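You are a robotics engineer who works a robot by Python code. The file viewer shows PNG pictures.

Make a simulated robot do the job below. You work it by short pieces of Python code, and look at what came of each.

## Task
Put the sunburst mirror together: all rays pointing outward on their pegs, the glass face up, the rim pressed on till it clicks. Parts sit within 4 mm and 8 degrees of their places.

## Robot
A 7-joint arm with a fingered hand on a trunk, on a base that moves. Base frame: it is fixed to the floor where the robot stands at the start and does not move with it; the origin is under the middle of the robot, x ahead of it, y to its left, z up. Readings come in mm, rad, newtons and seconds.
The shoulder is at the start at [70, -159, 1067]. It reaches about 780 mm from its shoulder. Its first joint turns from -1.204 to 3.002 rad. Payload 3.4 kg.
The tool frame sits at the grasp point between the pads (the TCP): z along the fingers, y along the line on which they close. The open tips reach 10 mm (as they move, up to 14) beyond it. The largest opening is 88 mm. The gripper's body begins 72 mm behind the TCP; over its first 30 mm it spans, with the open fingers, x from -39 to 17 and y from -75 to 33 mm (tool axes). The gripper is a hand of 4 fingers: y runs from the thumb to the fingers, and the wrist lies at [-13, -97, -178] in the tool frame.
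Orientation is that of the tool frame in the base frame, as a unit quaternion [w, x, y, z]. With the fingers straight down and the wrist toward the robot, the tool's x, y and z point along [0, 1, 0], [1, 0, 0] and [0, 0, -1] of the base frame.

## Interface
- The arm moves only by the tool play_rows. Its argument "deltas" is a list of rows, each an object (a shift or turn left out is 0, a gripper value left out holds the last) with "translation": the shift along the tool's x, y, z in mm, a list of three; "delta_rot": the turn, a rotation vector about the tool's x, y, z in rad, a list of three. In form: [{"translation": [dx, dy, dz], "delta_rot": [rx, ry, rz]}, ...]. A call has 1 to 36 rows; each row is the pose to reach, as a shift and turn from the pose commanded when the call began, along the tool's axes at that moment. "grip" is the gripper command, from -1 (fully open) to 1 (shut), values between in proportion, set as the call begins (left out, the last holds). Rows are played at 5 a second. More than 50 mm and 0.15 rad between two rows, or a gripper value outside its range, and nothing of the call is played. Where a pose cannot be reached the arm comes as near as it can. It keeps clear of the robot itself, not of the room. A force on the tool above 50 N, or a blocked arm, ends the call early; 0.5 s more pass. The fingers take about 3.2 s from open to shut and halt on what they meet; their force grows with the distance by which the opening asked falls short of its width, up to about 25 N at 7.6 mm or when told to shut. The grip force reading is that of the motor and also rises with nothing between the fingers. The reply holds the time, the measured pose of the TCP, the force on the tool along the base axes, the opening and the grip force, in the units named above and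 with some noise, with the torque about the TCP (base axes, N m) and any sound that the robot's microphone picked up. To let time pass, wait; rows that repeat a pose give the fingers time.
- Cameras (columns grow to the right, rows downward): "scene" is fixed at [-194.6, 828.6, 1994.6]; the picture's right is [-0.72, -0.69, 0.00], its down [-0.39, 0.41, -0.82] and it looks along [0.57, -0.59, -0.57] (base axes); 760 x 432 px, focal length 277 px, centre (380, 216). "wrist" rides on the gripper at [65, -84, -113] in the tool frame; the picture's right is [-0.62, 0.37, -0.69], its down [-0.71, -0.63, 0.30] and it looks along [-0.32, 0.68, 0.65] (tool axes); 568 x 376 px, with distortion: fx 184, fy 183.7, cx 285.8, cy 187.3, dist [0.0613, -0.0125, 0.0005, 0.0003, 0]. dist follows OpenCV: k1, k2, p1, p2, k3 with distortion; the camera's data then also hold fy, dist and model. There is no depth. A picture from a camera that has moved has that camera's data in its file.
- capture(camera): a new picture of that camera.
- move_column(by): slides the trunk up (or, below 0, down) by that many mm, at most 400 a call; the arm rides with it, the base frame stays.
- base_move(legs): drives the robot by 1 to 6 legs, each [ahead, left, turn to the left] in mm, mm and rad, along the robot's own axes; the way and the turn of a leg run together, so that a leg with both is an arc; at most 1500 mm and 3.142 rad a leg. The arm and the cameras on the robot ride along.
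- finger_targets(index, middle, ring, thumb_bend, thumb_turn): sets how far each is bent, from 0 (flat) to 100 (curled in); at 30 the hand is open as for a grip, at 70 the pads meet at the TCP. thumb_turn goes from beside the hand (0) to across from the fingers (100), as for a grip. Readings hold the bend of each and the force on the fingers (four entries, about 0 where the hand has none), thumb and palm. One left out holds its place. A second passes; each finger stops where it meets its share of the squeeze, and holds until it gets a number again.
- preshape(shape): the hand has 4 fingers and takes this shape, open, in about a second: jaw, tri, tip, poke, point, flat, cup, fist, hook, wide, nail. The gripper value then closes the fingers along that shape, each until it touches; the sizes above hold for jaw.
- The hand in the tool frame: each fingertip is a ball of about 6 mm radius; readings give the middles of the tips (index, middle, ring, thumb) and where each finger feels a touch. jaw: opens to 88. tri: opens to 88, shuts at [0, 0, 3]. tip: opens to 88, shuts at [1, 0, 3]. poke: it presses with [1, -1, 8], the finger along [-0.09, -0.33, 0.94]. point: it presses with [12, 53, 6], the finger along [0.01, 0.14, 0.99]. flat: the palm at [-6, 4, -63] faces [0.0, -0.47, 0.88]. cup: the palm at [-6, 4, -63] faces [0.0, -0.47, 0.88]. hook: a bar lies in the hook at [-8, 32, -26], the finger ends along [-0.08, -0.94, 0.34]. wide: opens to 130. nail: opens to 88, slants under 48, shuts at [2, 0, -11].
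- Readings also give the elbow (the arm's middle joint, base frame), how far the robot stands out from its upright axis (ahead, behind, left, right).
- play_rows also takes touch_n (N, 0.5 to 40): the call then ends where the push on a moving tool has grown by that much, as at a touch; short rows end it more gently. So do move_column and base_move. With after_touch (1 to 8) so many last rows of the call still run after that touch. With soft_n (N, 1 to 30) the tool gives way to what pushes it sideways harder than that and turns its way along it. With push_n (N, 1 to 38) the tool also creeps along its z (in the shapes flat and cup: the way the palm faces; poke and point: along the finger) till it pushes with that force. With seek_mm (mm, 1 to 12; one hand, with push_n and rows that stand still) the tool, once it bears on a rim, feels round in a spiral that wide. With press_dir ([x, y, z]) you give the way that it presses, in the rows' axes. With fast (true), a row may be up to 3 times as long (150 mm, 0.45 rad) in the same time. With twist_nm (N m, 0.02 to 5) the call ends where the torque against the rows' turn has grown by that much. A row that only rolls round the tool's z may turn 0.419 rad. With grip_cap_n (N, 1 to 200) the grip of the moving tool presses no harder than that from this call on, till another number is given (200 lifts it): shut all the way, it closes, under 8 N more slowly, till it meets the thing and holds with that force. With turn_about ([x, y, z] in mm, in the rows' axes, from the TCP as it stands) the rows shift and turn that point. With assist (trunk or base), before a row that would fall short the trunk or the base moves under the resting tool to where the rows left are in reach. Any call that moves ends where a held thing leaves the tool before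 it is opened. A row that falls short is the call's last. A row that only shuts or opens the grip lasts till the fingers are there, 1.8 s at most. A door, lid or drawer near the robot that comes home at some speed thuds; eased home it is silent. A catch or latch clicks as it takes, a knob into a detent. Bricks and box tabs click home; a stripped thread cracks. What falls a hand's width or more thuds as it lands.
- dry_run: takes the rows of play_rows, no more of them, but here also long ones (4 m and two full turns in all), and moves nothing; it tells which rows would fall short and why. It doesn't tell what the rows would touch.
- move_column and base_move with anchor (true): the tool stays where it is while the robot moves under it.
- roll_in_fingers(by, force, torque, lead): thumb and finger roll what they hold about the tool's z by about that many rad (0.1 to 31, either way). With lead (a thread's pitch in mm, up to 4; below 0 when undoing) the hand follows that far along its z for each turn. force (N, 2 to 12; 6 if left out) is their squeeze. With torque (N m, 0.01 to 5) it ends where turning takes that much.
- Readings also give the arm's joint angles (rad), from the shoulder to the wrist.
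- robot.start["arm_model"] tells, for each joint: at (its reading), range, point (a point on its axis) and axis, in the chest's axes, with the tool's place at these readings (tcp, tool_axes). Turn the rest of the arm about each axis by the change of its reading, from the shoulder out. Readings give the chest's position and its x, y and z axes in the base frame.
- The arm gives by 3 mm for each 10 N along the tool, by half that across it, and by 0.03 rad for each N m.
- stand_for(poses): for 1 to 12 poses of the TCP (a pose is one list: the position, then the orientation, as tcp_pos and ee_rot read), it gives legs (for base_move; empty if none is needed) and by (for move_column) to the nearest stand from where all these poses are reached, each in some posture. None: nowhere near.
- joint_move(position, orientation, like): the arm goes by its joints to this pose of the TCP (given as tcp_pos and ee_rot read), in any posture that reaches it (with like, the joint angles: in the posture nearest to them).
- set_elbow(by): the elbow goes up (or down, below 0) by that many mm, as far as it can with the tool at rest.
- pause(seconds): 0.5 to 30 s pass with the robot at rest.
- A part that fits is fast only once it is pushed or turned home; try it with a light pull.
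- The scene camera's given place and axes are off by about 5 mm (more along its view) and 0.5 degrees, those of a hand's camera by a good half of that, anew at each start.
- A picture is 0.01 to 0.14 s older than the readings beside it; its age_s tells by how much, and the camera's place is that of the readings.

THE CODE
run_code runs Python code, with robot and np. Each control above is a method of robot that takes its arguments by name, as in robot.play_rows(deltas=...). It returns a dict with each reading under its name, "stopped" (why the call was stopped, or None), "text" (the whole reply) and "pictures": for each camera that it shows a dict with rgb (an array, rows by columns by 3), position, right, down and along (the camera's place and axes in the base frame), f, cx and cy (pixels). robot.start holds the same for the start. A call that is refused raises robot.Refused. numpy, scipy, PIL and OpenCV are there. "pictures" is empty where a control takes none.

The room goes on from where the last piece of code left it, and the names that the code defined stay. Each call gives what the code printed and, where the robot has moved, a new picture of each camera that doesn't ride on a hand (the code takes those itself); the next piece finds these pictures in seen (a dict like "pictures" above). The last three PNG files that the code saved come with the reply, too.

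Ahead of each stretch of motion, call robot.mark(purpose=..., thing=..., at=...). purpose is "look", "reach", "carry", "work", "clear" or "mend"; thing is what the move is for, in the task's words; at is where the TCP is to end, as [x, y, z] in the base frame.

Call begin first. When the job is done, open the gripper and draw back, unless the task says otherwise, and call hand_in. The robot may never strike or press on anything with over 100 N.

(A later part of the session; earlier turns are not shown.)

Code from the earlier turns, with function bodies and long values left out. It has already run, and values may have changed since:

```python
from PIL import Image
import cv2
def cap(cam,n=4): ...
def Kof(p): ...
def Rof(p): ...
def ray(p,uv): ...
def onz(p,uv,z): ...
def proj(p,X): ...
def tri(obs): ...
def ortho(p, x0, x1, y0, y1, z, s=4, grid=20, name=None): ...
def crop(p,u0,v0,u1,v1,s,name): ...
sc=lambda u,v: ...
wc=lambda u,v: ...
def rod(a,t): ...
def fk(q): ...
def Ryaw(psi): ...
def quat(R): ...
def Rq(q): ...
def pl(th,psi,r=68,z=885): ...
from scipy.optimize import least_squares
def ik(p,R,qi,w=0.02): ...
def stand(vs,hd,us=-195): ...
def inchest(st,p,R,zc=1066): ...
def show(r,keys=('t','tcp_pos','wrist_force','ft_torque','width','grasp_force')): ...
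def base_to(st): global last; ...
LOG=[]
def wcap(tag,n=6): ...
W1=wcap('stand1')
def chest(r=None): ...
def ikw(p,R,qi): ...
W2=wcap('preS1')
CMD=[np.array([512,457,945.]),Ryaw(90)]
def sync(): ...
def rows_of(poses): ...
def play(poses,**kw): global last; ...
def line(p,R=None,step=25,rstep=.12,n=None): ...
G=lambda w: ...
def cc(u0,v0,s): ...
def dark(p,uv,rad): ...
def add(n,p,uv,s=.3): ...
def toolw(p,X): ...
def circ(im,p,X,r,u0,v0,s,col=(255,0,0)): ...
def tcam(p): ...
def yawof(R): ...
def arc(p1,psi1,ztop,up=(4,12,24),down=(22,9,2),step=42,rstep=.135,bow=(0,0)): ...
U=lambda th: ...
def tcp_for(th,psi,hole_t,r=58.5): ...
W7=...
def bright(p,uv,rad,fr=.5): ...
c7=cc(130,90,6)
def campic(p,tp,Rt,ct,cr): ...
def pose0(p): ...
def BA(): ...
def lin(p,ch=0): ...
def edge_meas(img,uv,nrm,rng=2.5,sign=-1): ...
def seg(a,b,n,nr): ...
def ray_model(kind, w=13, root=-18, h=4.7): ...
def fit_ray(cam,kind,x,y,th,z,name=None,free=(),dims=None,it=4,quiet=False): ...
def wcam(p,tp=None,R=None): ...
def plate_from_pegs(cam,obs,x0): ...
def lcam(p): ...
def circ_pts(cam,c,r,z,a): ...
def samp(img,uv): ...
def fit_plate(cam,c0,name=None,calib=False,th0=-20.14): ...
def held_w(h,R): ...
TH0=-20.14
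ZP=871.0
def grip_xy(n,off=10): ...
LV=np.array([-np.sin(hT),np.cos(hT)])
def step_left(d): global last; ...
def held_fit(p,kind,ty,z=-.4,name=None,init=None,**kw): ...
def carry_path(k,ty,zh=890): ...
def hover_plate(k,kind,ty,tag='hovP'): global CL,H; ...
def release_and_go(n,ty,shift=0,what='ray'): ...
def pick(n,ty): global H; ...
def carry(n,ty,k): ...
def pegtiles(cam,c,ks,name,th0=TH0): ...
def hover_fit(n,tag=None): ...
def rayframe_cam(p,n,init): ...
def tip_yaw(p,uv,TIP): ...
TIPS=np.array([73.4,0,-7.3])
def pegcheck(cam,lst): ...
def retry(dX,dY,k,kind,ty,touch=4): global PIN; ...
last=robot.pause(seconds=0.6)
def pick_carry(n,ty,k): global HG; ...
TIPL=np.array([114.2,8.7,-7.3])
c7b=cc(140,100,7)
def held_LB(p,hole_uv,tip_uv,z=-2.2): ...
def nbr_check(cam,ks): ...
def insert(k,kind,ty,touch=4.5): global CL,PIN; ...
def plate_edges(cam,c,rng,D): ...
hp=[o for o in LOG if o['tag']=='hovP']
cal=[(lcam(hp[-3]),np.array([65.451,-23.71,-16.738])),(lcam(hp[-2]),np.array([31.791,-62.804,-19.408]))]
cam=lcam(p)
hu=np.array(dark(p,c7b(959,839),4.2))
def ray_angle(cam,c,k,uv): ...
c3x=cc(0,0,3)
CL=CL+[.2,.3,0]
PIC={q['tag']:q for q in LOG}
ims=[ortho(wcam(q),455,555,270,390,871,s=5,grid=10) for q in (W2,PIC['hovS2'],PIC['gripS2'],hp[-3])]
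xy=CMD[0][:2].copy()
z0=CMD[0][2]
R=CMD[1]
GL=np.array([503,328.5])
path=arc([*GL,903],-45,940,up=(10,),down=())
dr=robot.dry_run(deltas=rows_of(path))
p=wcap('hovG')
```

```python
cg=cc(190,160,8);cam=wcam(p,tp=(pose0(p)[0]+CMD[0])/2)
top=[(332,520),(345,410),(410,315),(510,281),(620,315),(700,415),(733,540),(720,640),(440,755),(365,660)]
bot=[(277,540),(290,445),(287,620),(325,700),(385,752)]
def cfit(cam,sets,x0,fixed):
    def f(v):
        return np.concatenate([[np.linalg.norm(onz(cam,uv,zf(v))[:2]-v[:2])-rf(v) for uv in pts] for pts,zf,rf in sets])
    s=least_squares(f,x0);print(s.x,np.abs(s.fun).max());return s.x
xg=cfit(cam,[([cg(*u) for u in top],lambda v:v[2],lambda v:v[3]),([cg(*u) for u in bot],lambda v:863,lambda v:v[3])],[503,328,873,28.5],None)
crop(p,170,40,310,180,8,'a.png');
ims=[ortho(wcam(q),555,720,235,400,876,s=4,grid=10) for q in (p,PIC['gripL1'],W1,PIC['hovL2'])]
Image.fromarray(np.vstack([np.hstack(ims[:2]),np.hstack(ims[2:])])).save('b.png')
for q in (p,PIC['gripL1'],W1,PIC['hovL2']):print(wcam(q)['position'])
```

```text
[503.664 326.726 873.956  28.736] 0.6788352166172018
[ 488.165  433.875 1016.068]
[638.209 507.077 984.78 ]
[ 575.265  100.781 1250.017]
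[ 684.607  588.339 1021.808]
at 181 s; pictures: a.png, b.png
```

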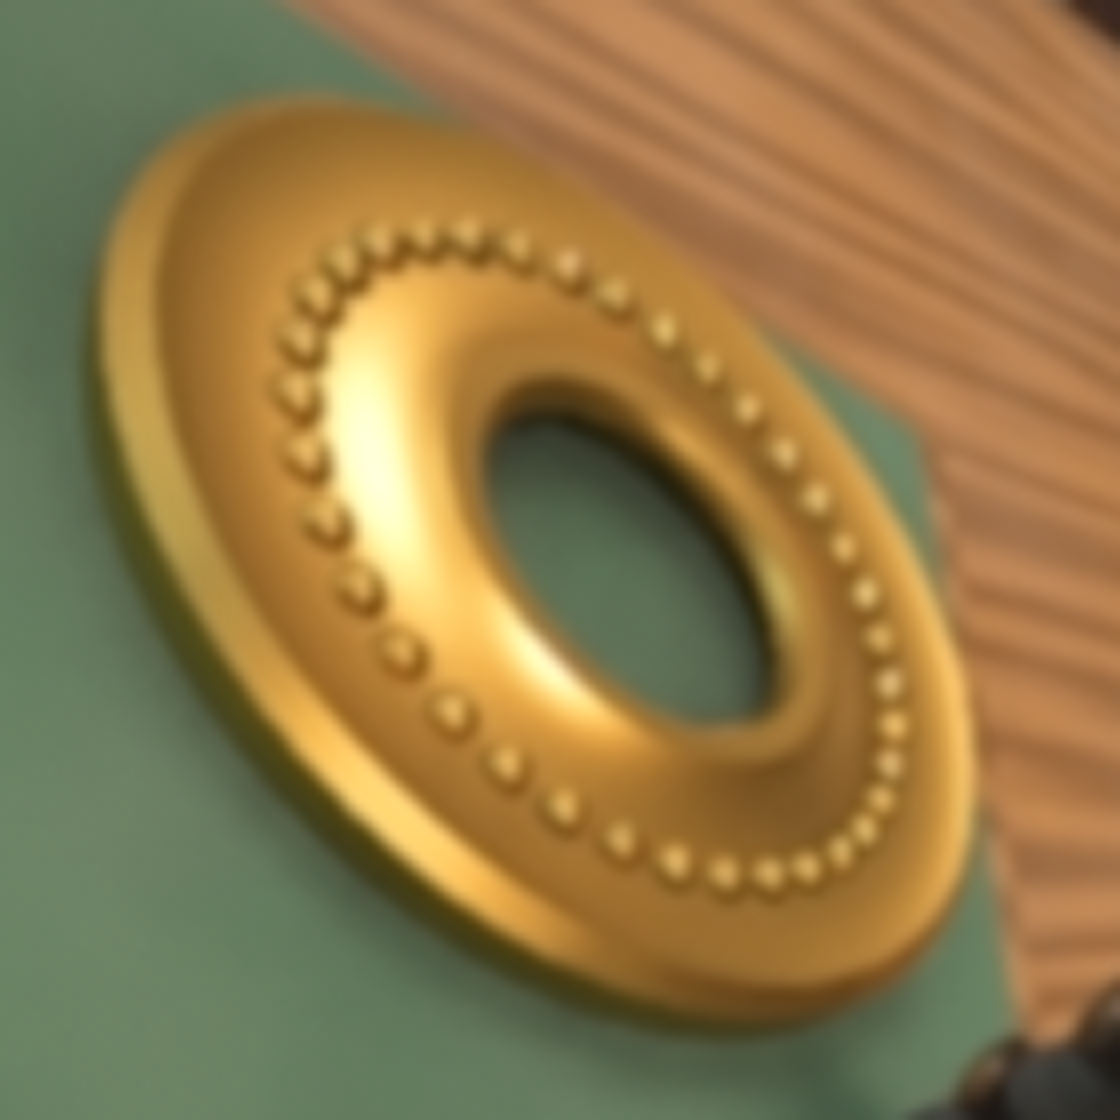

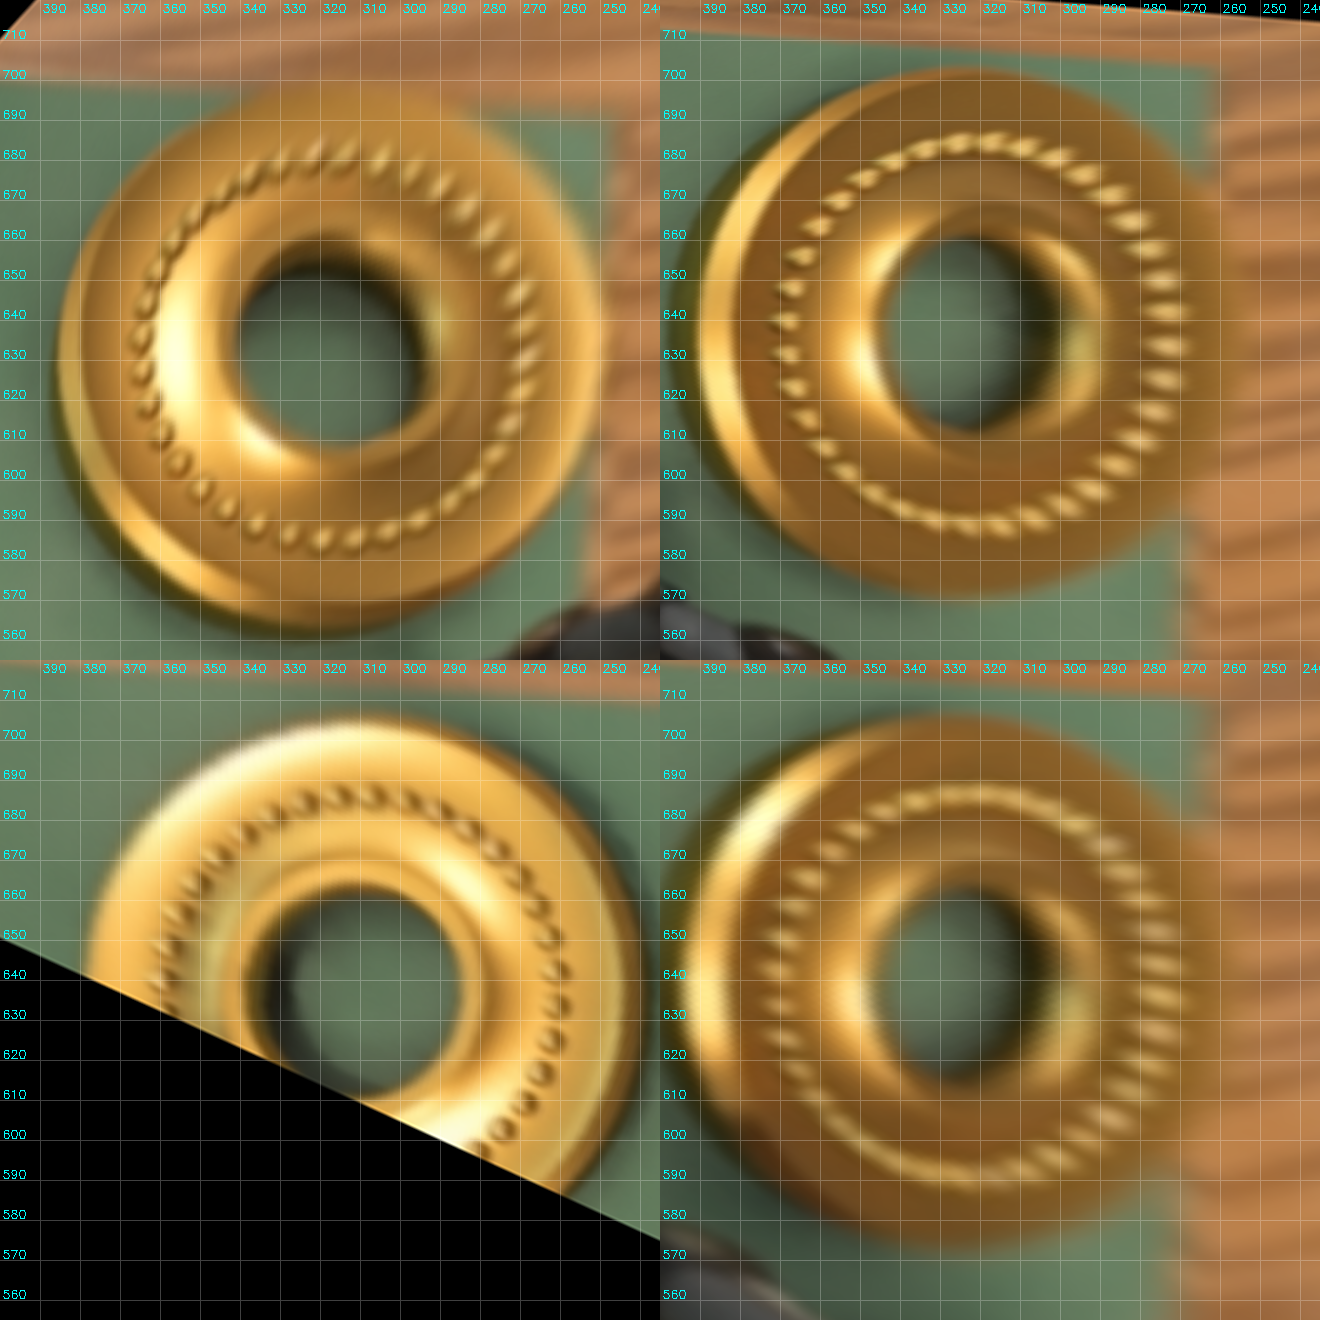

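```python
R=Ryaw(-45);g=xg[:2]+(R@[0,1,0])[:2]
play([(np.array([*g,z]),R) for z in (897,889,882,878,875.8,874.8)],touch_n=3);show(last);print(last['finger forces'])
p=wcap('preG');crop(p,210,150,330,270,8,'b.png')
if not last['stopped']:
    play([(CMD[0],CMD[1])],grip=1,grip_cap_n=7);show(last);print(last['finger forces'],last['fingertips'],last.get('touch'))
p=wcap('gripG');crop(p,210,150,330,270,8,'a.png');print(pose0(p)[0])
```

```text
{'t': 182.9, 'tcp_pos': [503.5, 326.0, 875.5], 'wrist_force': [-0.2, -0.1, -0.4], 'ft_torque': [0.0, -0.02, 0.03], 'width': 72.0, 'grasp_force': 0.0} yaw -45.08 zax [ 0.006  0.002 -1.   ] stopped: None
[0.0, 0.1, 0.1, 0.1, 0.0, 0.0]
{'t': 184.8, 'tcp_pos': [503.5, 325.8, 875.4], 'wrist_force': [-0.9, 0.2, -0.5], 'ft_torque': [-0.01, 0.03, -0.01], 'width': 53.7, 'grasp_force': 6.8} yaw -45.08 zax [ 0.006  0.002 -1.   ] stopped: None
[2.8, 3.6, 0.0, 0.1, 6.2, 0.0] [[7.1, 32.0, 4.3], [-7.9, 31.6, 3.3], [-20.7, -5.8, -50.8], [0.0, -32.8, 3.4]] [[6.7, 27.3, 4.2], [-6.0, 28.1, 3.2], None, [0.3, -28.5, 3.2]]
[503.955 325.62  875.646]
at 185 s; pictures: scene, b.png, a.png
```

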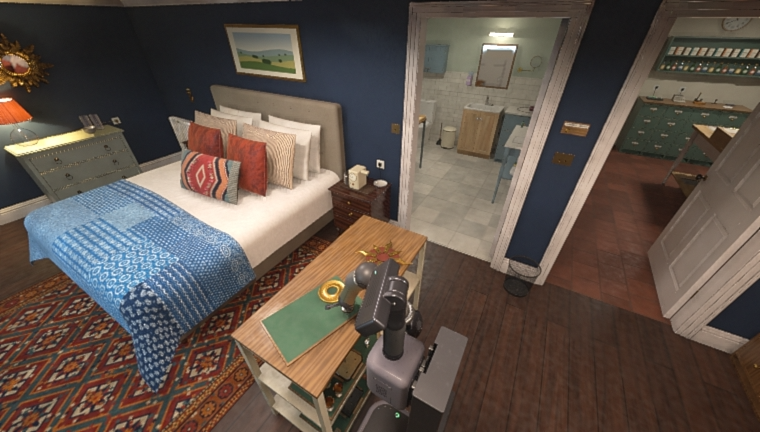

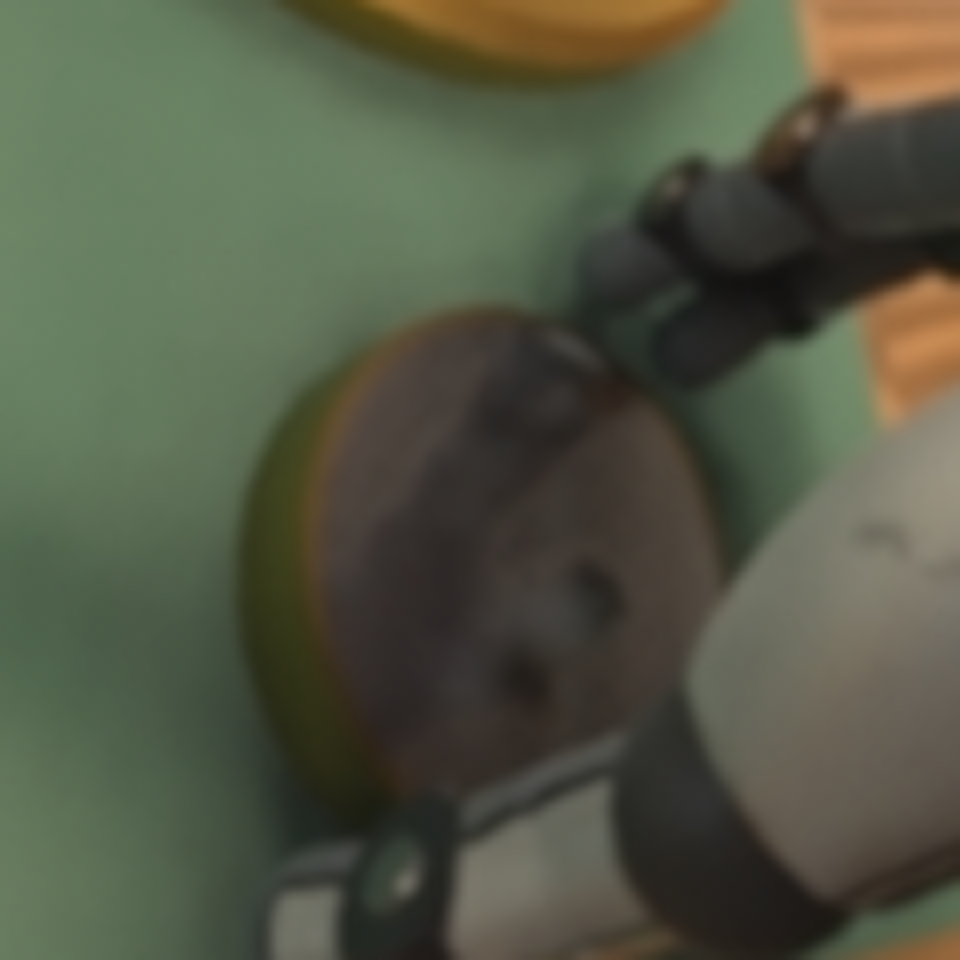

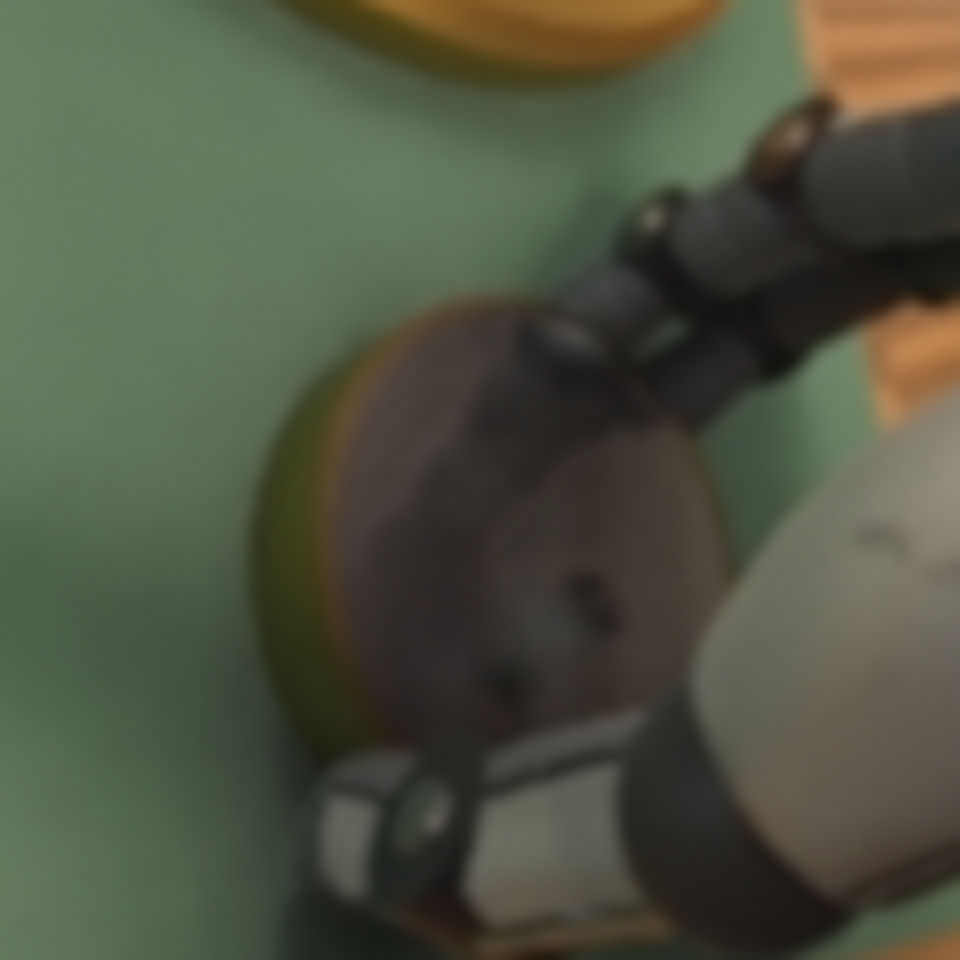

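```python
cg=cc(210,150,8)
top=[(317,550),(335,420),(400,330),(490,295),(705,470),(735,570),(345,690)];bot=[(250,565),(268,445),(262,660),(300,740)]
xh=cfit(tcam(p),[([cg(*u) for u in top],lambda v:v[2],lambda v:28.7),([cg(*u) for u in bot],lambda v:v[2]-11,lambda v:28.7)],[0,0,-2],None)
C=np.array([623.7,-48.5]);robot.mark(purpose='carry',thing='glass',at=[623.7,-48.5,882])
path=arc([*(C+210*LV),907],-30,920,up=(3,10,22),down=(),step=36);dr=robot.dry_run(deltas=rows_of(path));print(len(path),dr['text'].split('fingertips')[0])
if 'every row is in reach' in dr['text']:
    play(path);show(last);print(last['finger forces'],last.get('touch'))
    if not last['stopped'] and last['width']>48:
        step_left(-210);print(last['finger forces'],last.get('touch'),last['joint angles'])
p=wcap('hovGP');crop(p,210,150,330,270,8,'b.png');cam=lcam(p);CL=fit_plate(cam,np.r_[C,ZP]-CMD[0],'a.png');print(CL+pose0(p)[0])
```

```text
[-0.399 -0.259  0.123] 0.40682667334057143
11 every row is in reach

{'t': 187.6, 'tcp_pos': [571.9, 153.9, 906.7], 'wrist_force': [0.3, 0.0, -0.1], 'ft_torque': [0.01, 0.0, -0.02], 'width': 53.7, 'grasp_force': 7.0} yaw -30.16 zax [ 0.004  0.005 -1.   ] stopped: None
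[2.7, 3.5, 0.1, 0.1, 6.2, 0.0] [[6.0, 28.4, 3.9], [-6.7, 27.7, 2.9], None, [0.4, -29.2, 2.4]]
{'t': 189.1, 'tcp_pos': [623.9, -52.7, 905.7], 'wrist_force': [-0.2, -0.4, -0.9], 'ft_torque': [0.03, 0.0, 0.03], 'width': 53.7, 'grasp_force': 7.3} yaw -30.15 zax [ 0.002  0.008 -1.   ] stopped: None
[116.6, 230.7, 1067.6] [114.1, 239.8, 0.249]
[2.7, 3.5, 0.0, 0.1, 6.2, 0.0] [[6.1, 28.1, 3.9], [-6.6, 27.7, 2.8], None, [0.1, -29.1, 2.2]] [2.82, 0.297, -0.513, 2.121, -1.854, -0.192, 1.963]
plate fit [ -0.525   1.803 -34.351] med 0.18 [29, 0, 0, 28]
[623.529 -49.814 871.707]
at 189 s; pictures: scene, b.png, a.png
```

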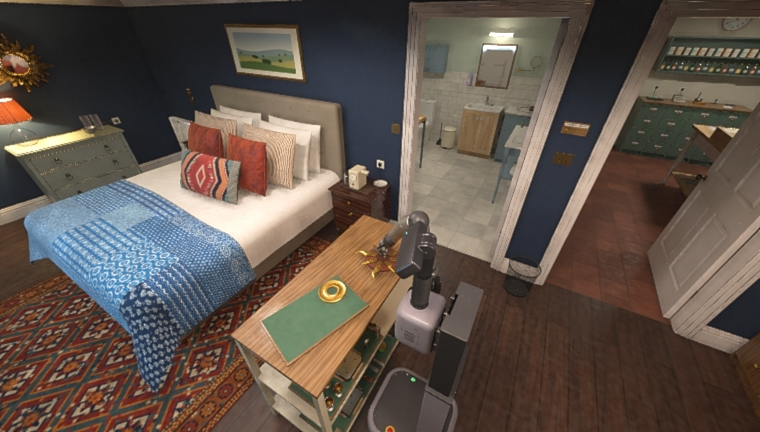

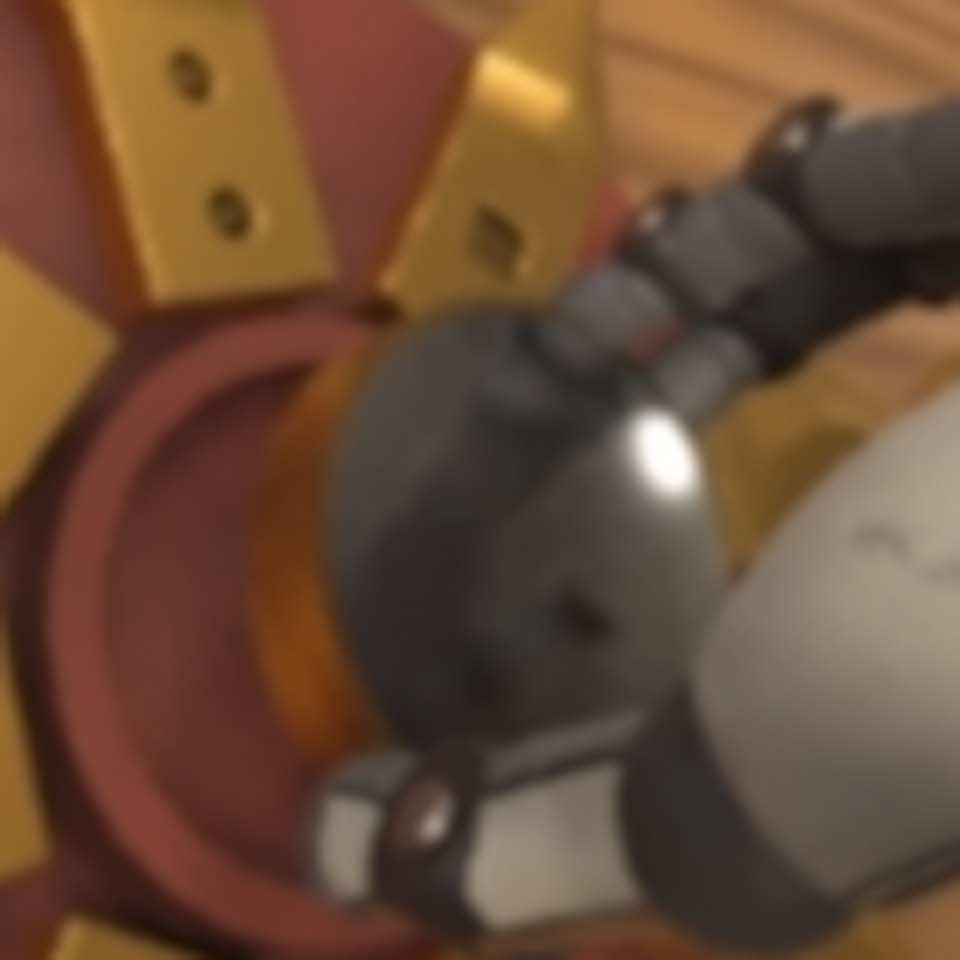

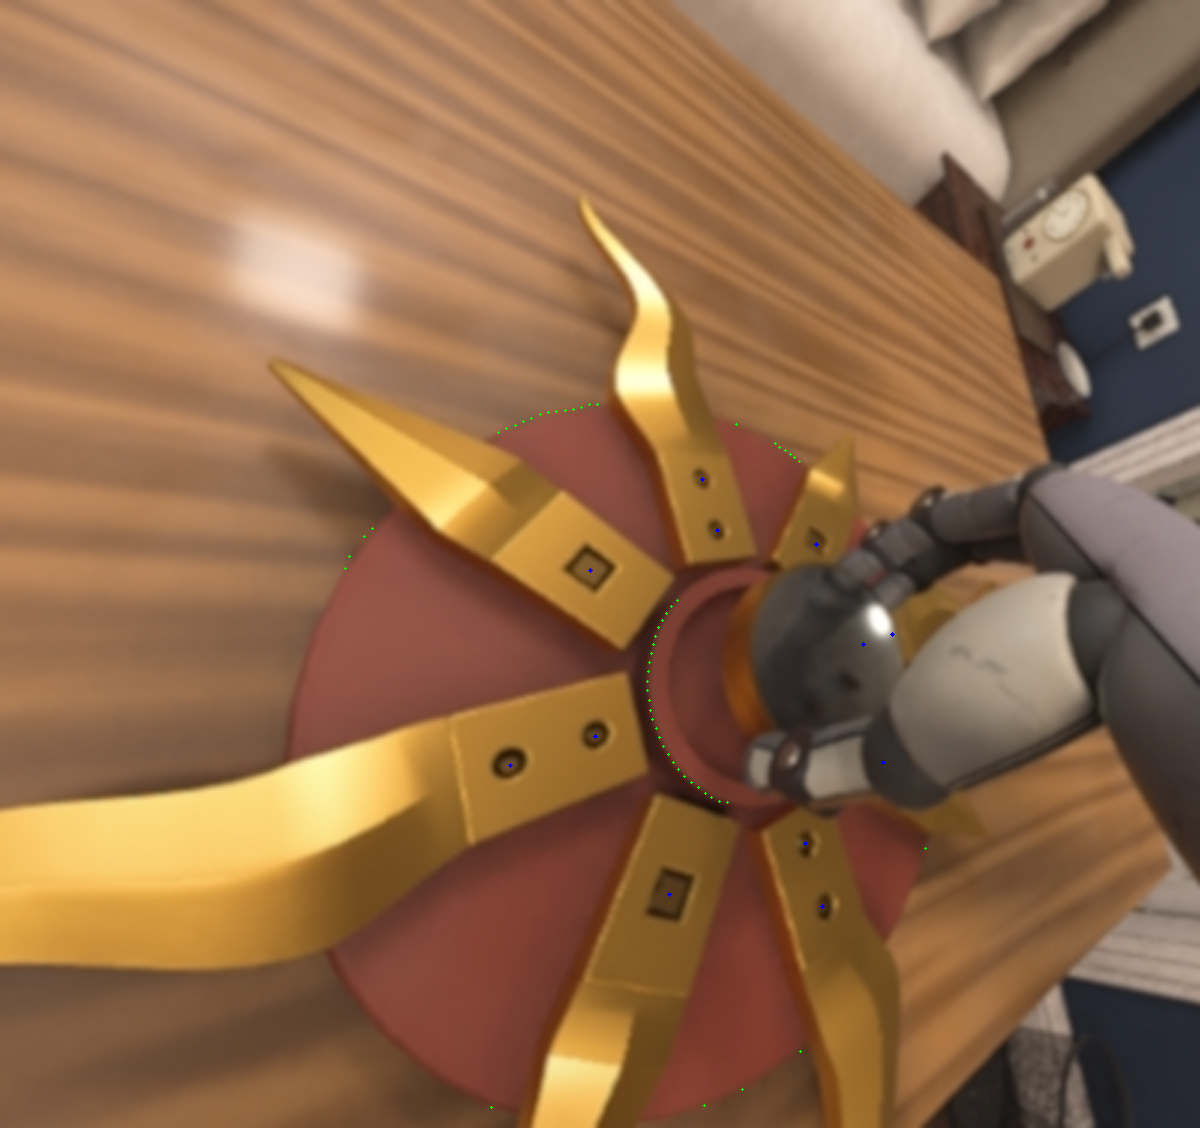

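```python
nbr_check(cam,[0,1,2,3,4,-3]);ray_angle(cam,CL,2,c3x(269,362));ray_angle(cam,CL,1,c3x(583,195));ray_angle(cam,CL,0,c3x(853,433));ray_angle(cam,CL,-2,c3x(990,836))
Rm=pose0(p)[1];d=CL[:2]-(Rm@[-.9,.6,12])[:2];print(d);xy=CMD[0][:2]+d;zp=CMD[0][2]+CL[2];R=CMD[1]
play([(np.array([*xy,zp+h]),R) for h in (28,22,18,16,14.7,13.5,12.3,11.2,10.2)],touch_n=3);show(last);print(last['finger forces'],last.get('touch'))
p=wcap('seatG');crop(p,200,140,330,280,8,'b.png');cam=lcam(p);CL=fit_plate(cam,[*(CL[:2]-d),ZP-last['tcp_pos'][2]],'a.png');print(pose0(p)[1].T@CL)
```

```text
0 [0.079 2.031] 0.58 29
1 [-0.948  1.34 ] -0.31 52
2 [-0.236  0.323] -3.58 46
3 [0.486 0.434] -0.92 47
4 [0.599 0.564] 5.28 38
-3 [-0.046  0.984] 1.44 32
ray 2 angle -2.7 len 73.5
ray 1 angle 0.3 len 114.8
ray 0 angle 1.3 len 72.2
ray -2 angle 1.4 len 73.4
[-0.642  2.778]
{'t': 191.9, 'tcp_pos': [622.1, -45.7, 883.2], 'wrist_force': [0.7, 0.1, 0.2], 'ft_torque': [0.0, -0.03, 0.01], 'width': 52.3, 'grasp_force': 6.8} yaw -30.26 zax [ 0.007  0.004 -1.   ] stopped: stopped in row 9: the force on the tool changed by as much as was asked; the commanded pose now lies on the row's line, as far along as the tool got
[2.6, 4.4, 0.0, 0.1, 6.3, 0.1] [[6.1, 27.2, 2.9], [-8.3, 29.4, 3.6], None, [-0.6, -29.2, 2.5]]
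plate fit [  0.123  -2.769 -12.437] med 0.22 [33, 0, 0, 20]
[-2.416  1.449 12.427]
at 192 s; pictures: scene, b.png, a.png
```

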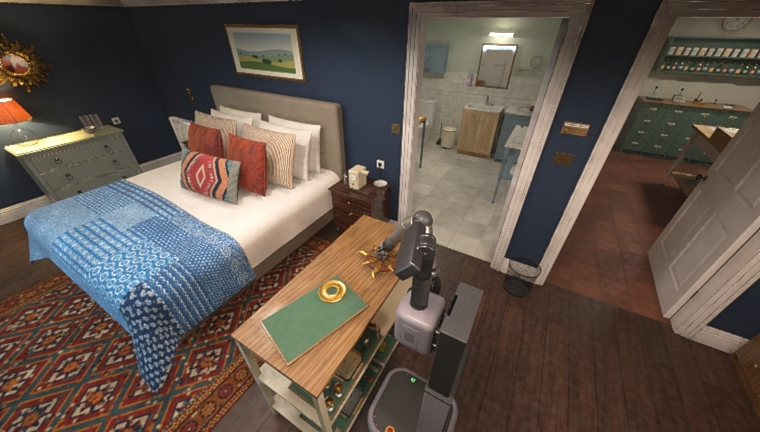

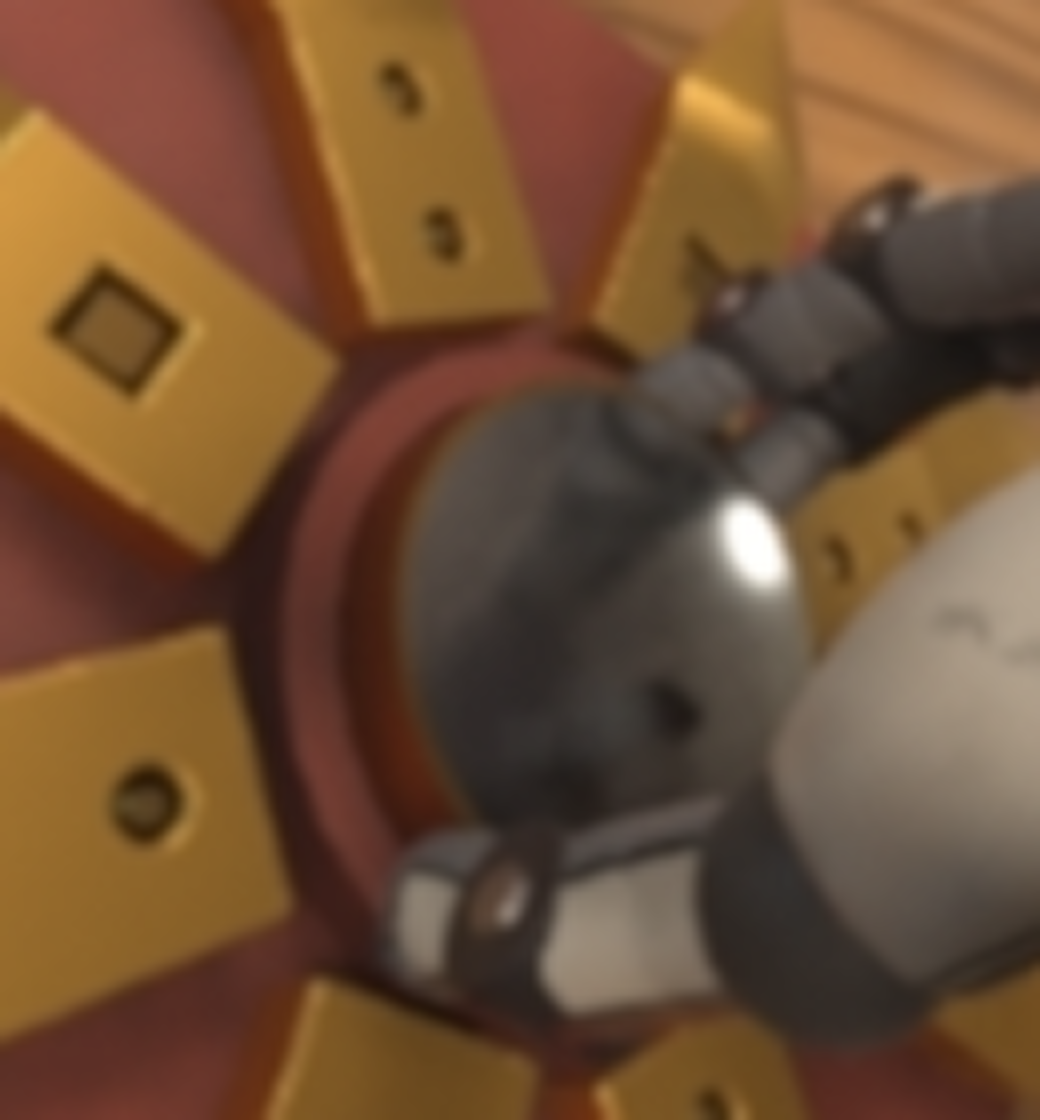

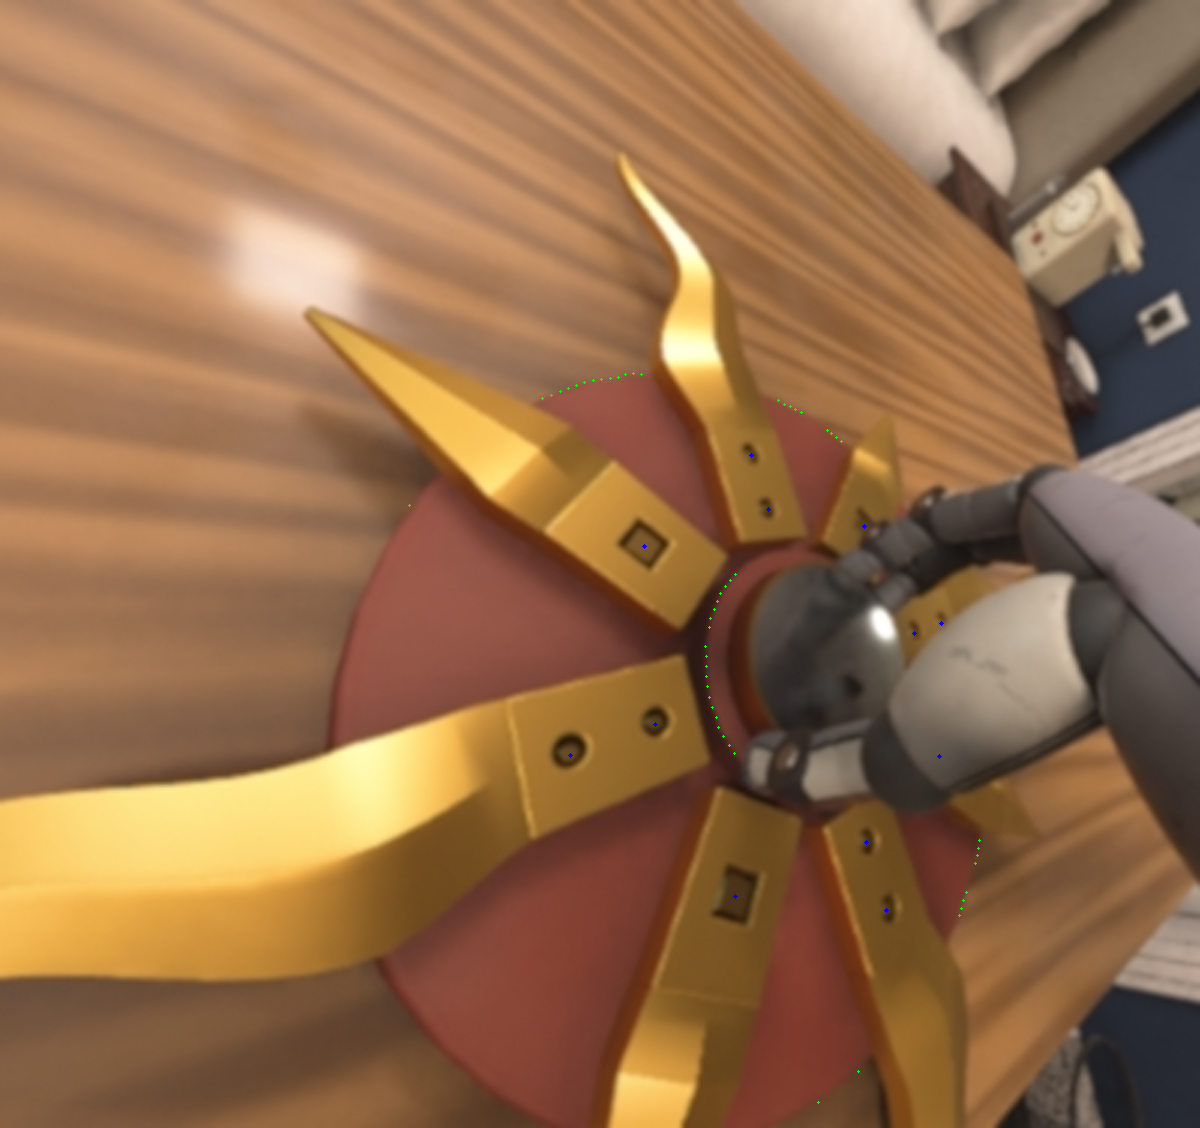

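```python
robot.mark(purpose='clear',thing='glass',at=[622.5,-46,903])
xy=CMD[0][:2].copy();z0=CMD[0][2];R=CMD[1]
play([(np.array([*xy,z0+h]),R) for h in (.2,.4,.8,3,10,20)],grip=G(65));show(last)
p=wcap('relG');crop(p,180,150,310,290,8,'b.png');cam=lcam(p);CL=fit_plate(cam,[*CL[:2],ZP-last['tcp_pos'][2]],'a.png');nbr_check(cam,[0,1,2,3,4,-3]);print(last['joint angles'])
```

```text
{'t': 194.5, 'tcp_pos': [622.8, -47.0, 903.4], 'wrist_force': [-0.2, -0.6, 0.3], 'ft_torque': [-0.02, 0.02, -0.02], 'width': 65.1, 'grasp_force': 0.0} yaw -30.26 zax [ 0.007  0.004 -1.   ] stopped: None
plate fit [  0.724  -2.575 -32.727] med 0.16 [34, 0, 0, 26]
0 [-0.446  2.118] 0.77 39
1 [-1.046  1.389] -0.11 49
2 [-0.328  0.32 ] -3.48 48
3 [0.386 0.518] -0.93 46
4 [0.23  0.727] 5.06 25
-3 [-0.128  1.031] 1.68 26
[2.831, 0.332, -0.497, 2.122, -1.873, -0.227, 1.965]
at 195 s; pictures: scene, b.png, a.png
```

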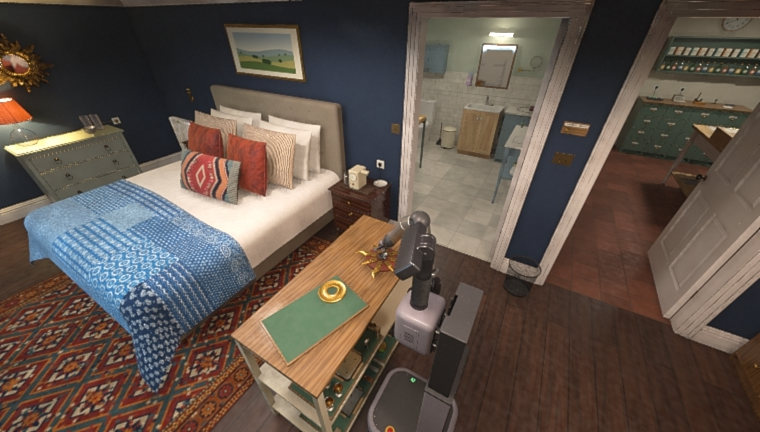

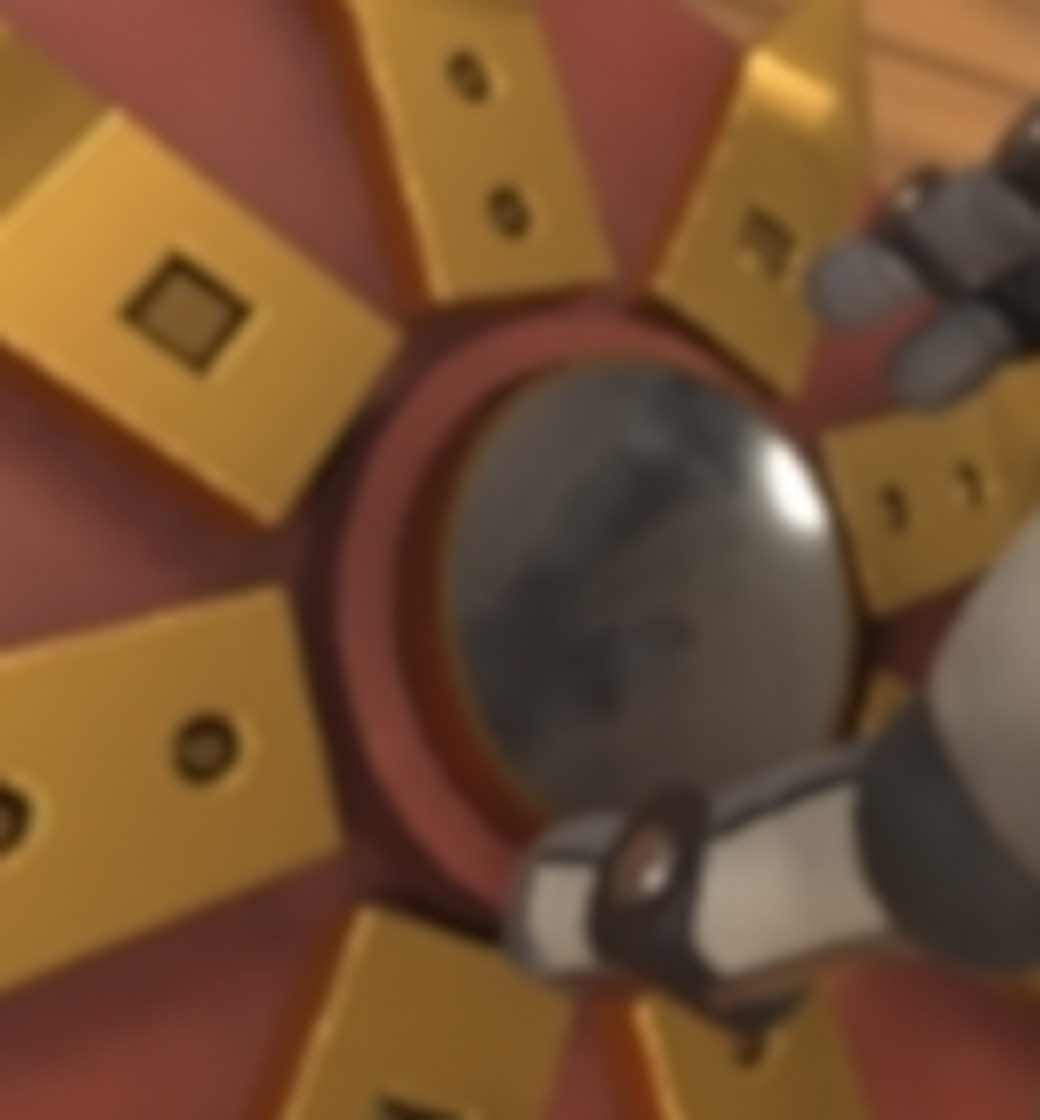

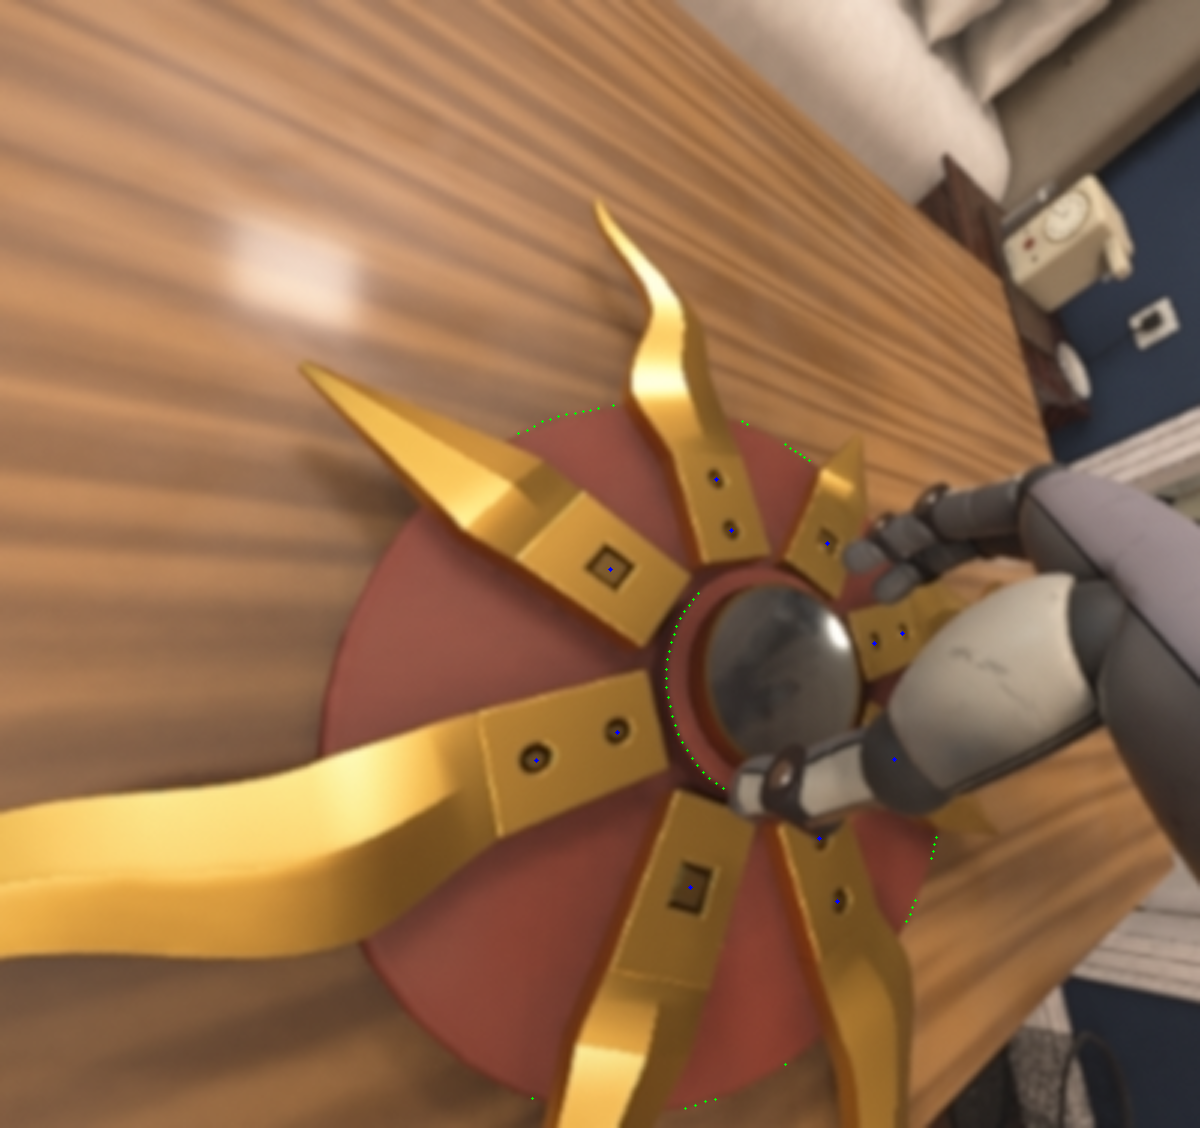

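```python
cg=cc(180,150,8)
top=[(437,590),(450,480),(500,400),(560,362),(620,352),(700,368),(775,425),(835,530),(855,630),(845,725),(452,700),(490,780)]
def tilt_fit(cam,pts,r,x0,free_tilt=True):
    def f(v):
        n=np.array([v[3],v[4],1.]) if free_tilt else np.array([0,0,1.]);o=[]
        for uv in pts:
            d=ray(cam,uv);X=cam['position']+d*((v[:3]-cam['position'])@n)/(d@n);o.append(np.linalg.norm(X-v[:3])-r)
        return np.r_[o,v[3:]*.01]
    s=least_squares(f,np.r_[x0,0,0]);print(s.x,np.abs(s.fun).max());return s.x
for ft in (False,True):x=tilt_fit(cam,[cg(*u) for u in top],28.7,CL+[0,0,8],ft);print(x[:3]-CL)
# depth of the seat from the first picture
L7=lcam(W7);print('seat wall',onz(L7,c7(480,272),-19.6),[onz(L7,c7(470,287),z) for z in (-22,-23,-24,-25)])
# rim profile
ca=wcam(PIC['gripL1']);cb=wcam([o for o in LOG if o['tag']=='hovG'][0]);A=cc(170,0,7);B=cc(170,40,8);cw=wcam(W1)
S={'bottom':[(ca,[A(*u) for u in [(166,380),(200,590),(330,810),(500,985),(700,1085),(800,1097)]]),(cb,[B(*u) for u in [(86,380),(130,590),(280,815),(480,972),(700,1040)]])],
'walltop':[(ca,[A(*u) for u in [(183,360),(225,570),(350,780),(510,945),(690,1055)]]),(cb,[B(*u) for u in [(100,350),(150,555),(300,785),(490,940),(700,1020)]])],
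'chamftop':[(ca,[A(*u) for u in [(243,340),(275,530),(385,725),(540,890),(700,1000)]]),(cb,[B(*u) for u in [(157,300),(200,520),(330,740),(520,890)]])],
'beads':[(ca,[A(*u) for u in [(372,440),(403,570),(524,768),(680,900),(810,942),(903,770),(797,547),(647,385),(510,310)]]),(cb,[B(*u) for u in [(300,395),(360,590),(505,765),(725,875),(890,725),(785,455),(570,268),(380,248)]])],
'lipbottom':[(ca,[A(*u) for u in [(570,487),(650,515),(720,585),(780,680),(800,750)]]),(cb,[B(*u) for u in [(540,410),(620,430),(700,495),(760,580),(782,670)]])],
'liptop':[(ca,[A(*u) for u in [(542,540),(570,630),(640,725),(720,785)]]),(cb,[B(*u) for u in [(485,480),(520,595),(595,680),(680,722)]])]}
def f(v):
    return np.concatenate([[np.linalg.norm(onz(cm,uv,v[3+2*i])[:2]-v[:2])-v[2+2*i] for cm,pts in l for uv in pts] for i,l in enumerate(S.values())]+[[(v[3]-863)*2]])
s=least_squares(f,[638,315,70,863,70,869,64,873,50,875,25,873,27,879]);print(s.x[:2],dict(zip(S,s.x[2:].reshape(-1,2))),np.abs(s.fun).max())
```

```text
[ -1.463   1.286 -18.888   0.      0.   ] 0.5327682249354986
[-2.188  3.861 13.839]
[ -2.176   2.555 -16.901   0.023  -0.02 ] 0.3975484310888717
[-2.9    5.13  15.825]
seat wall [-71.103  51.917 -19.6  ] [array([-71.021,  50.651, -22.   ]), array([-70.877,  51.465, -23.   ]), array([-70.734,  52.278, -24.   ]), array([-70.59 ,  53.092, -25.   ])]
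[636.758 313.277] {'bottom': array([ 71.189, 862.459]), 'walltop': array([ 68.838, 865.097]), 'chamftop': array([ 65.007, 871.432]), 'beads': array([ 49.519, 871.778]), 'lipbottom': array([ 28.114, 867.529]), 'liptop': array([ 25.333, 872.047])} 1.9284865569395677
at 195 s; pictures: none, as the robot has not moved
```

```python
im=crop(p,210,180,300,270,11,'a.png');im=(255*(im/255)**.65).astype(np.uint8).copy()
a=np.radians(np.arange(0,360,6.))
for r,z,col in [(29.6,.9,(0,255,0)),(28.7,8,(0,255,255)),(28.7,12,(255,0,255))]:
    for q in circ_pts(cam,CL,r,CL[2]+z,a)[0]:cv2.circle(im,tuple(((q-[210,180]+.5)*11).astype(int)),2,col,-1)
Image.fromarray(im).save('a.png')
```

```text
at 195 s; pictures: a.png
```

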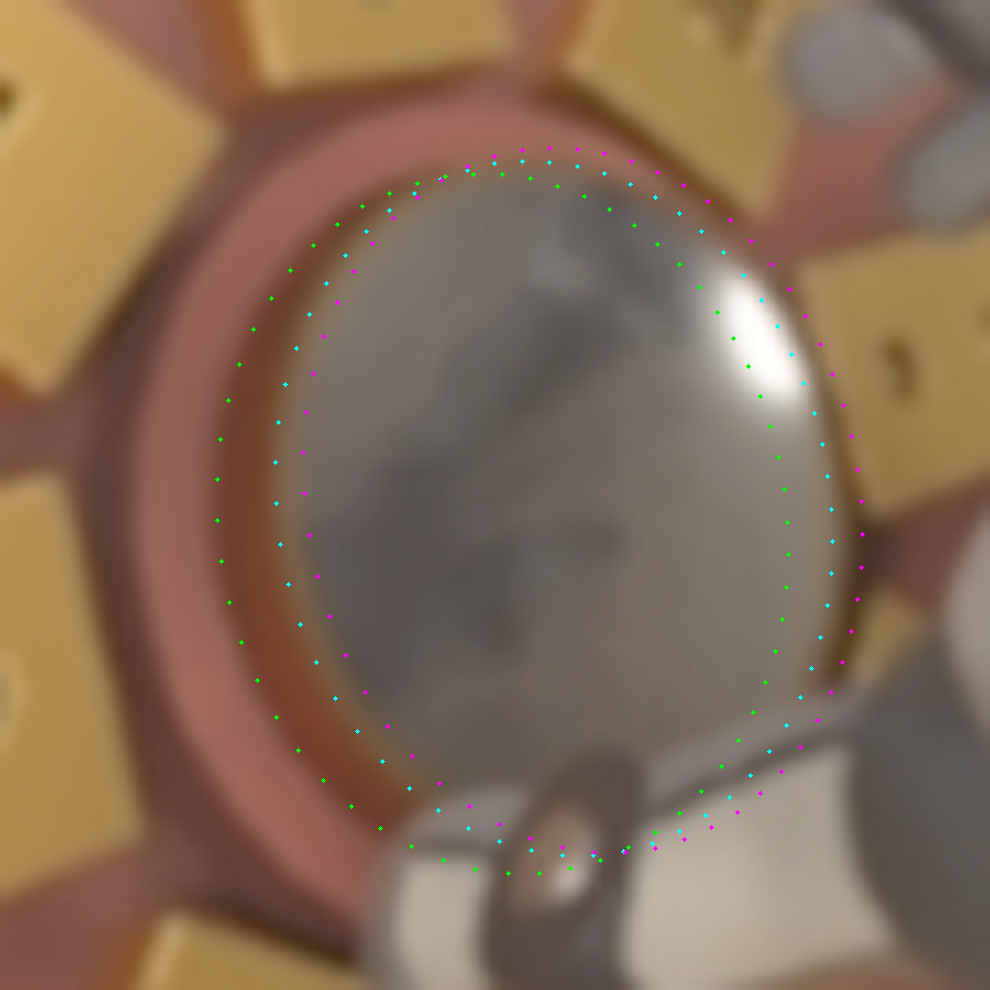

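```python
RC=np.array([636.8,313.3]);PS=47.4;g=RC+48.5*U(PS);TL=rod([1,0,0],np.radians(2))
robot.mark(purpose='reach',thing='rim',at=[*map(float,g),873])
path=arc([*g,902],PS,930,up=(),down=());path=[(q,R@rod([1,0,0],np.radians(2)*(i+1)/len(path))) for i,(q,R) in enumerate(path)]
dr=robot.dry_run(deltas=rows_of(path));print(len(path),dr['text'].split('fingertips')[0])
if 'every row is in reach' in dr['text']:
    play(path,grip=G(60));show(last);print(last['joint angles'],last['fingertips'])
p=wcap('hovR');crop(p,0,0,568,376,2.5,'w.png');cam=wcam(p,tp=(pose0(p)[0]+CMD[0])/2);ortho(cam,555,720,235,400,872,s=6,grid=10,name='a.png');print(cam['position'])
```

```text
12 every row is in reach

{'t': 197.5, 'tcp_pos': [671.2, 348.5, 900.4], 'wrist_force': [0.1, 0.1, 0.3], 'ft_torque': [0.0, 0.0, 0.02], 'width': 60.2, 'grasp_force': 0.0} yaw 47.39 zax [-0.019 -0.031 -0.999] stopped: None
[2.457, -0.213, 0.035, 1.63, -2.108, 0.407, 1.876] [[6.9, 35.5, 4.1], [-6.9, 36.2, 3.0], [-20.9, -6.5, -45.0], [0.3, -37.4, 2.8]]
[ 567.096  333.657 1016.195]
at 198 s; pictures: scene, w.png, a.png
```

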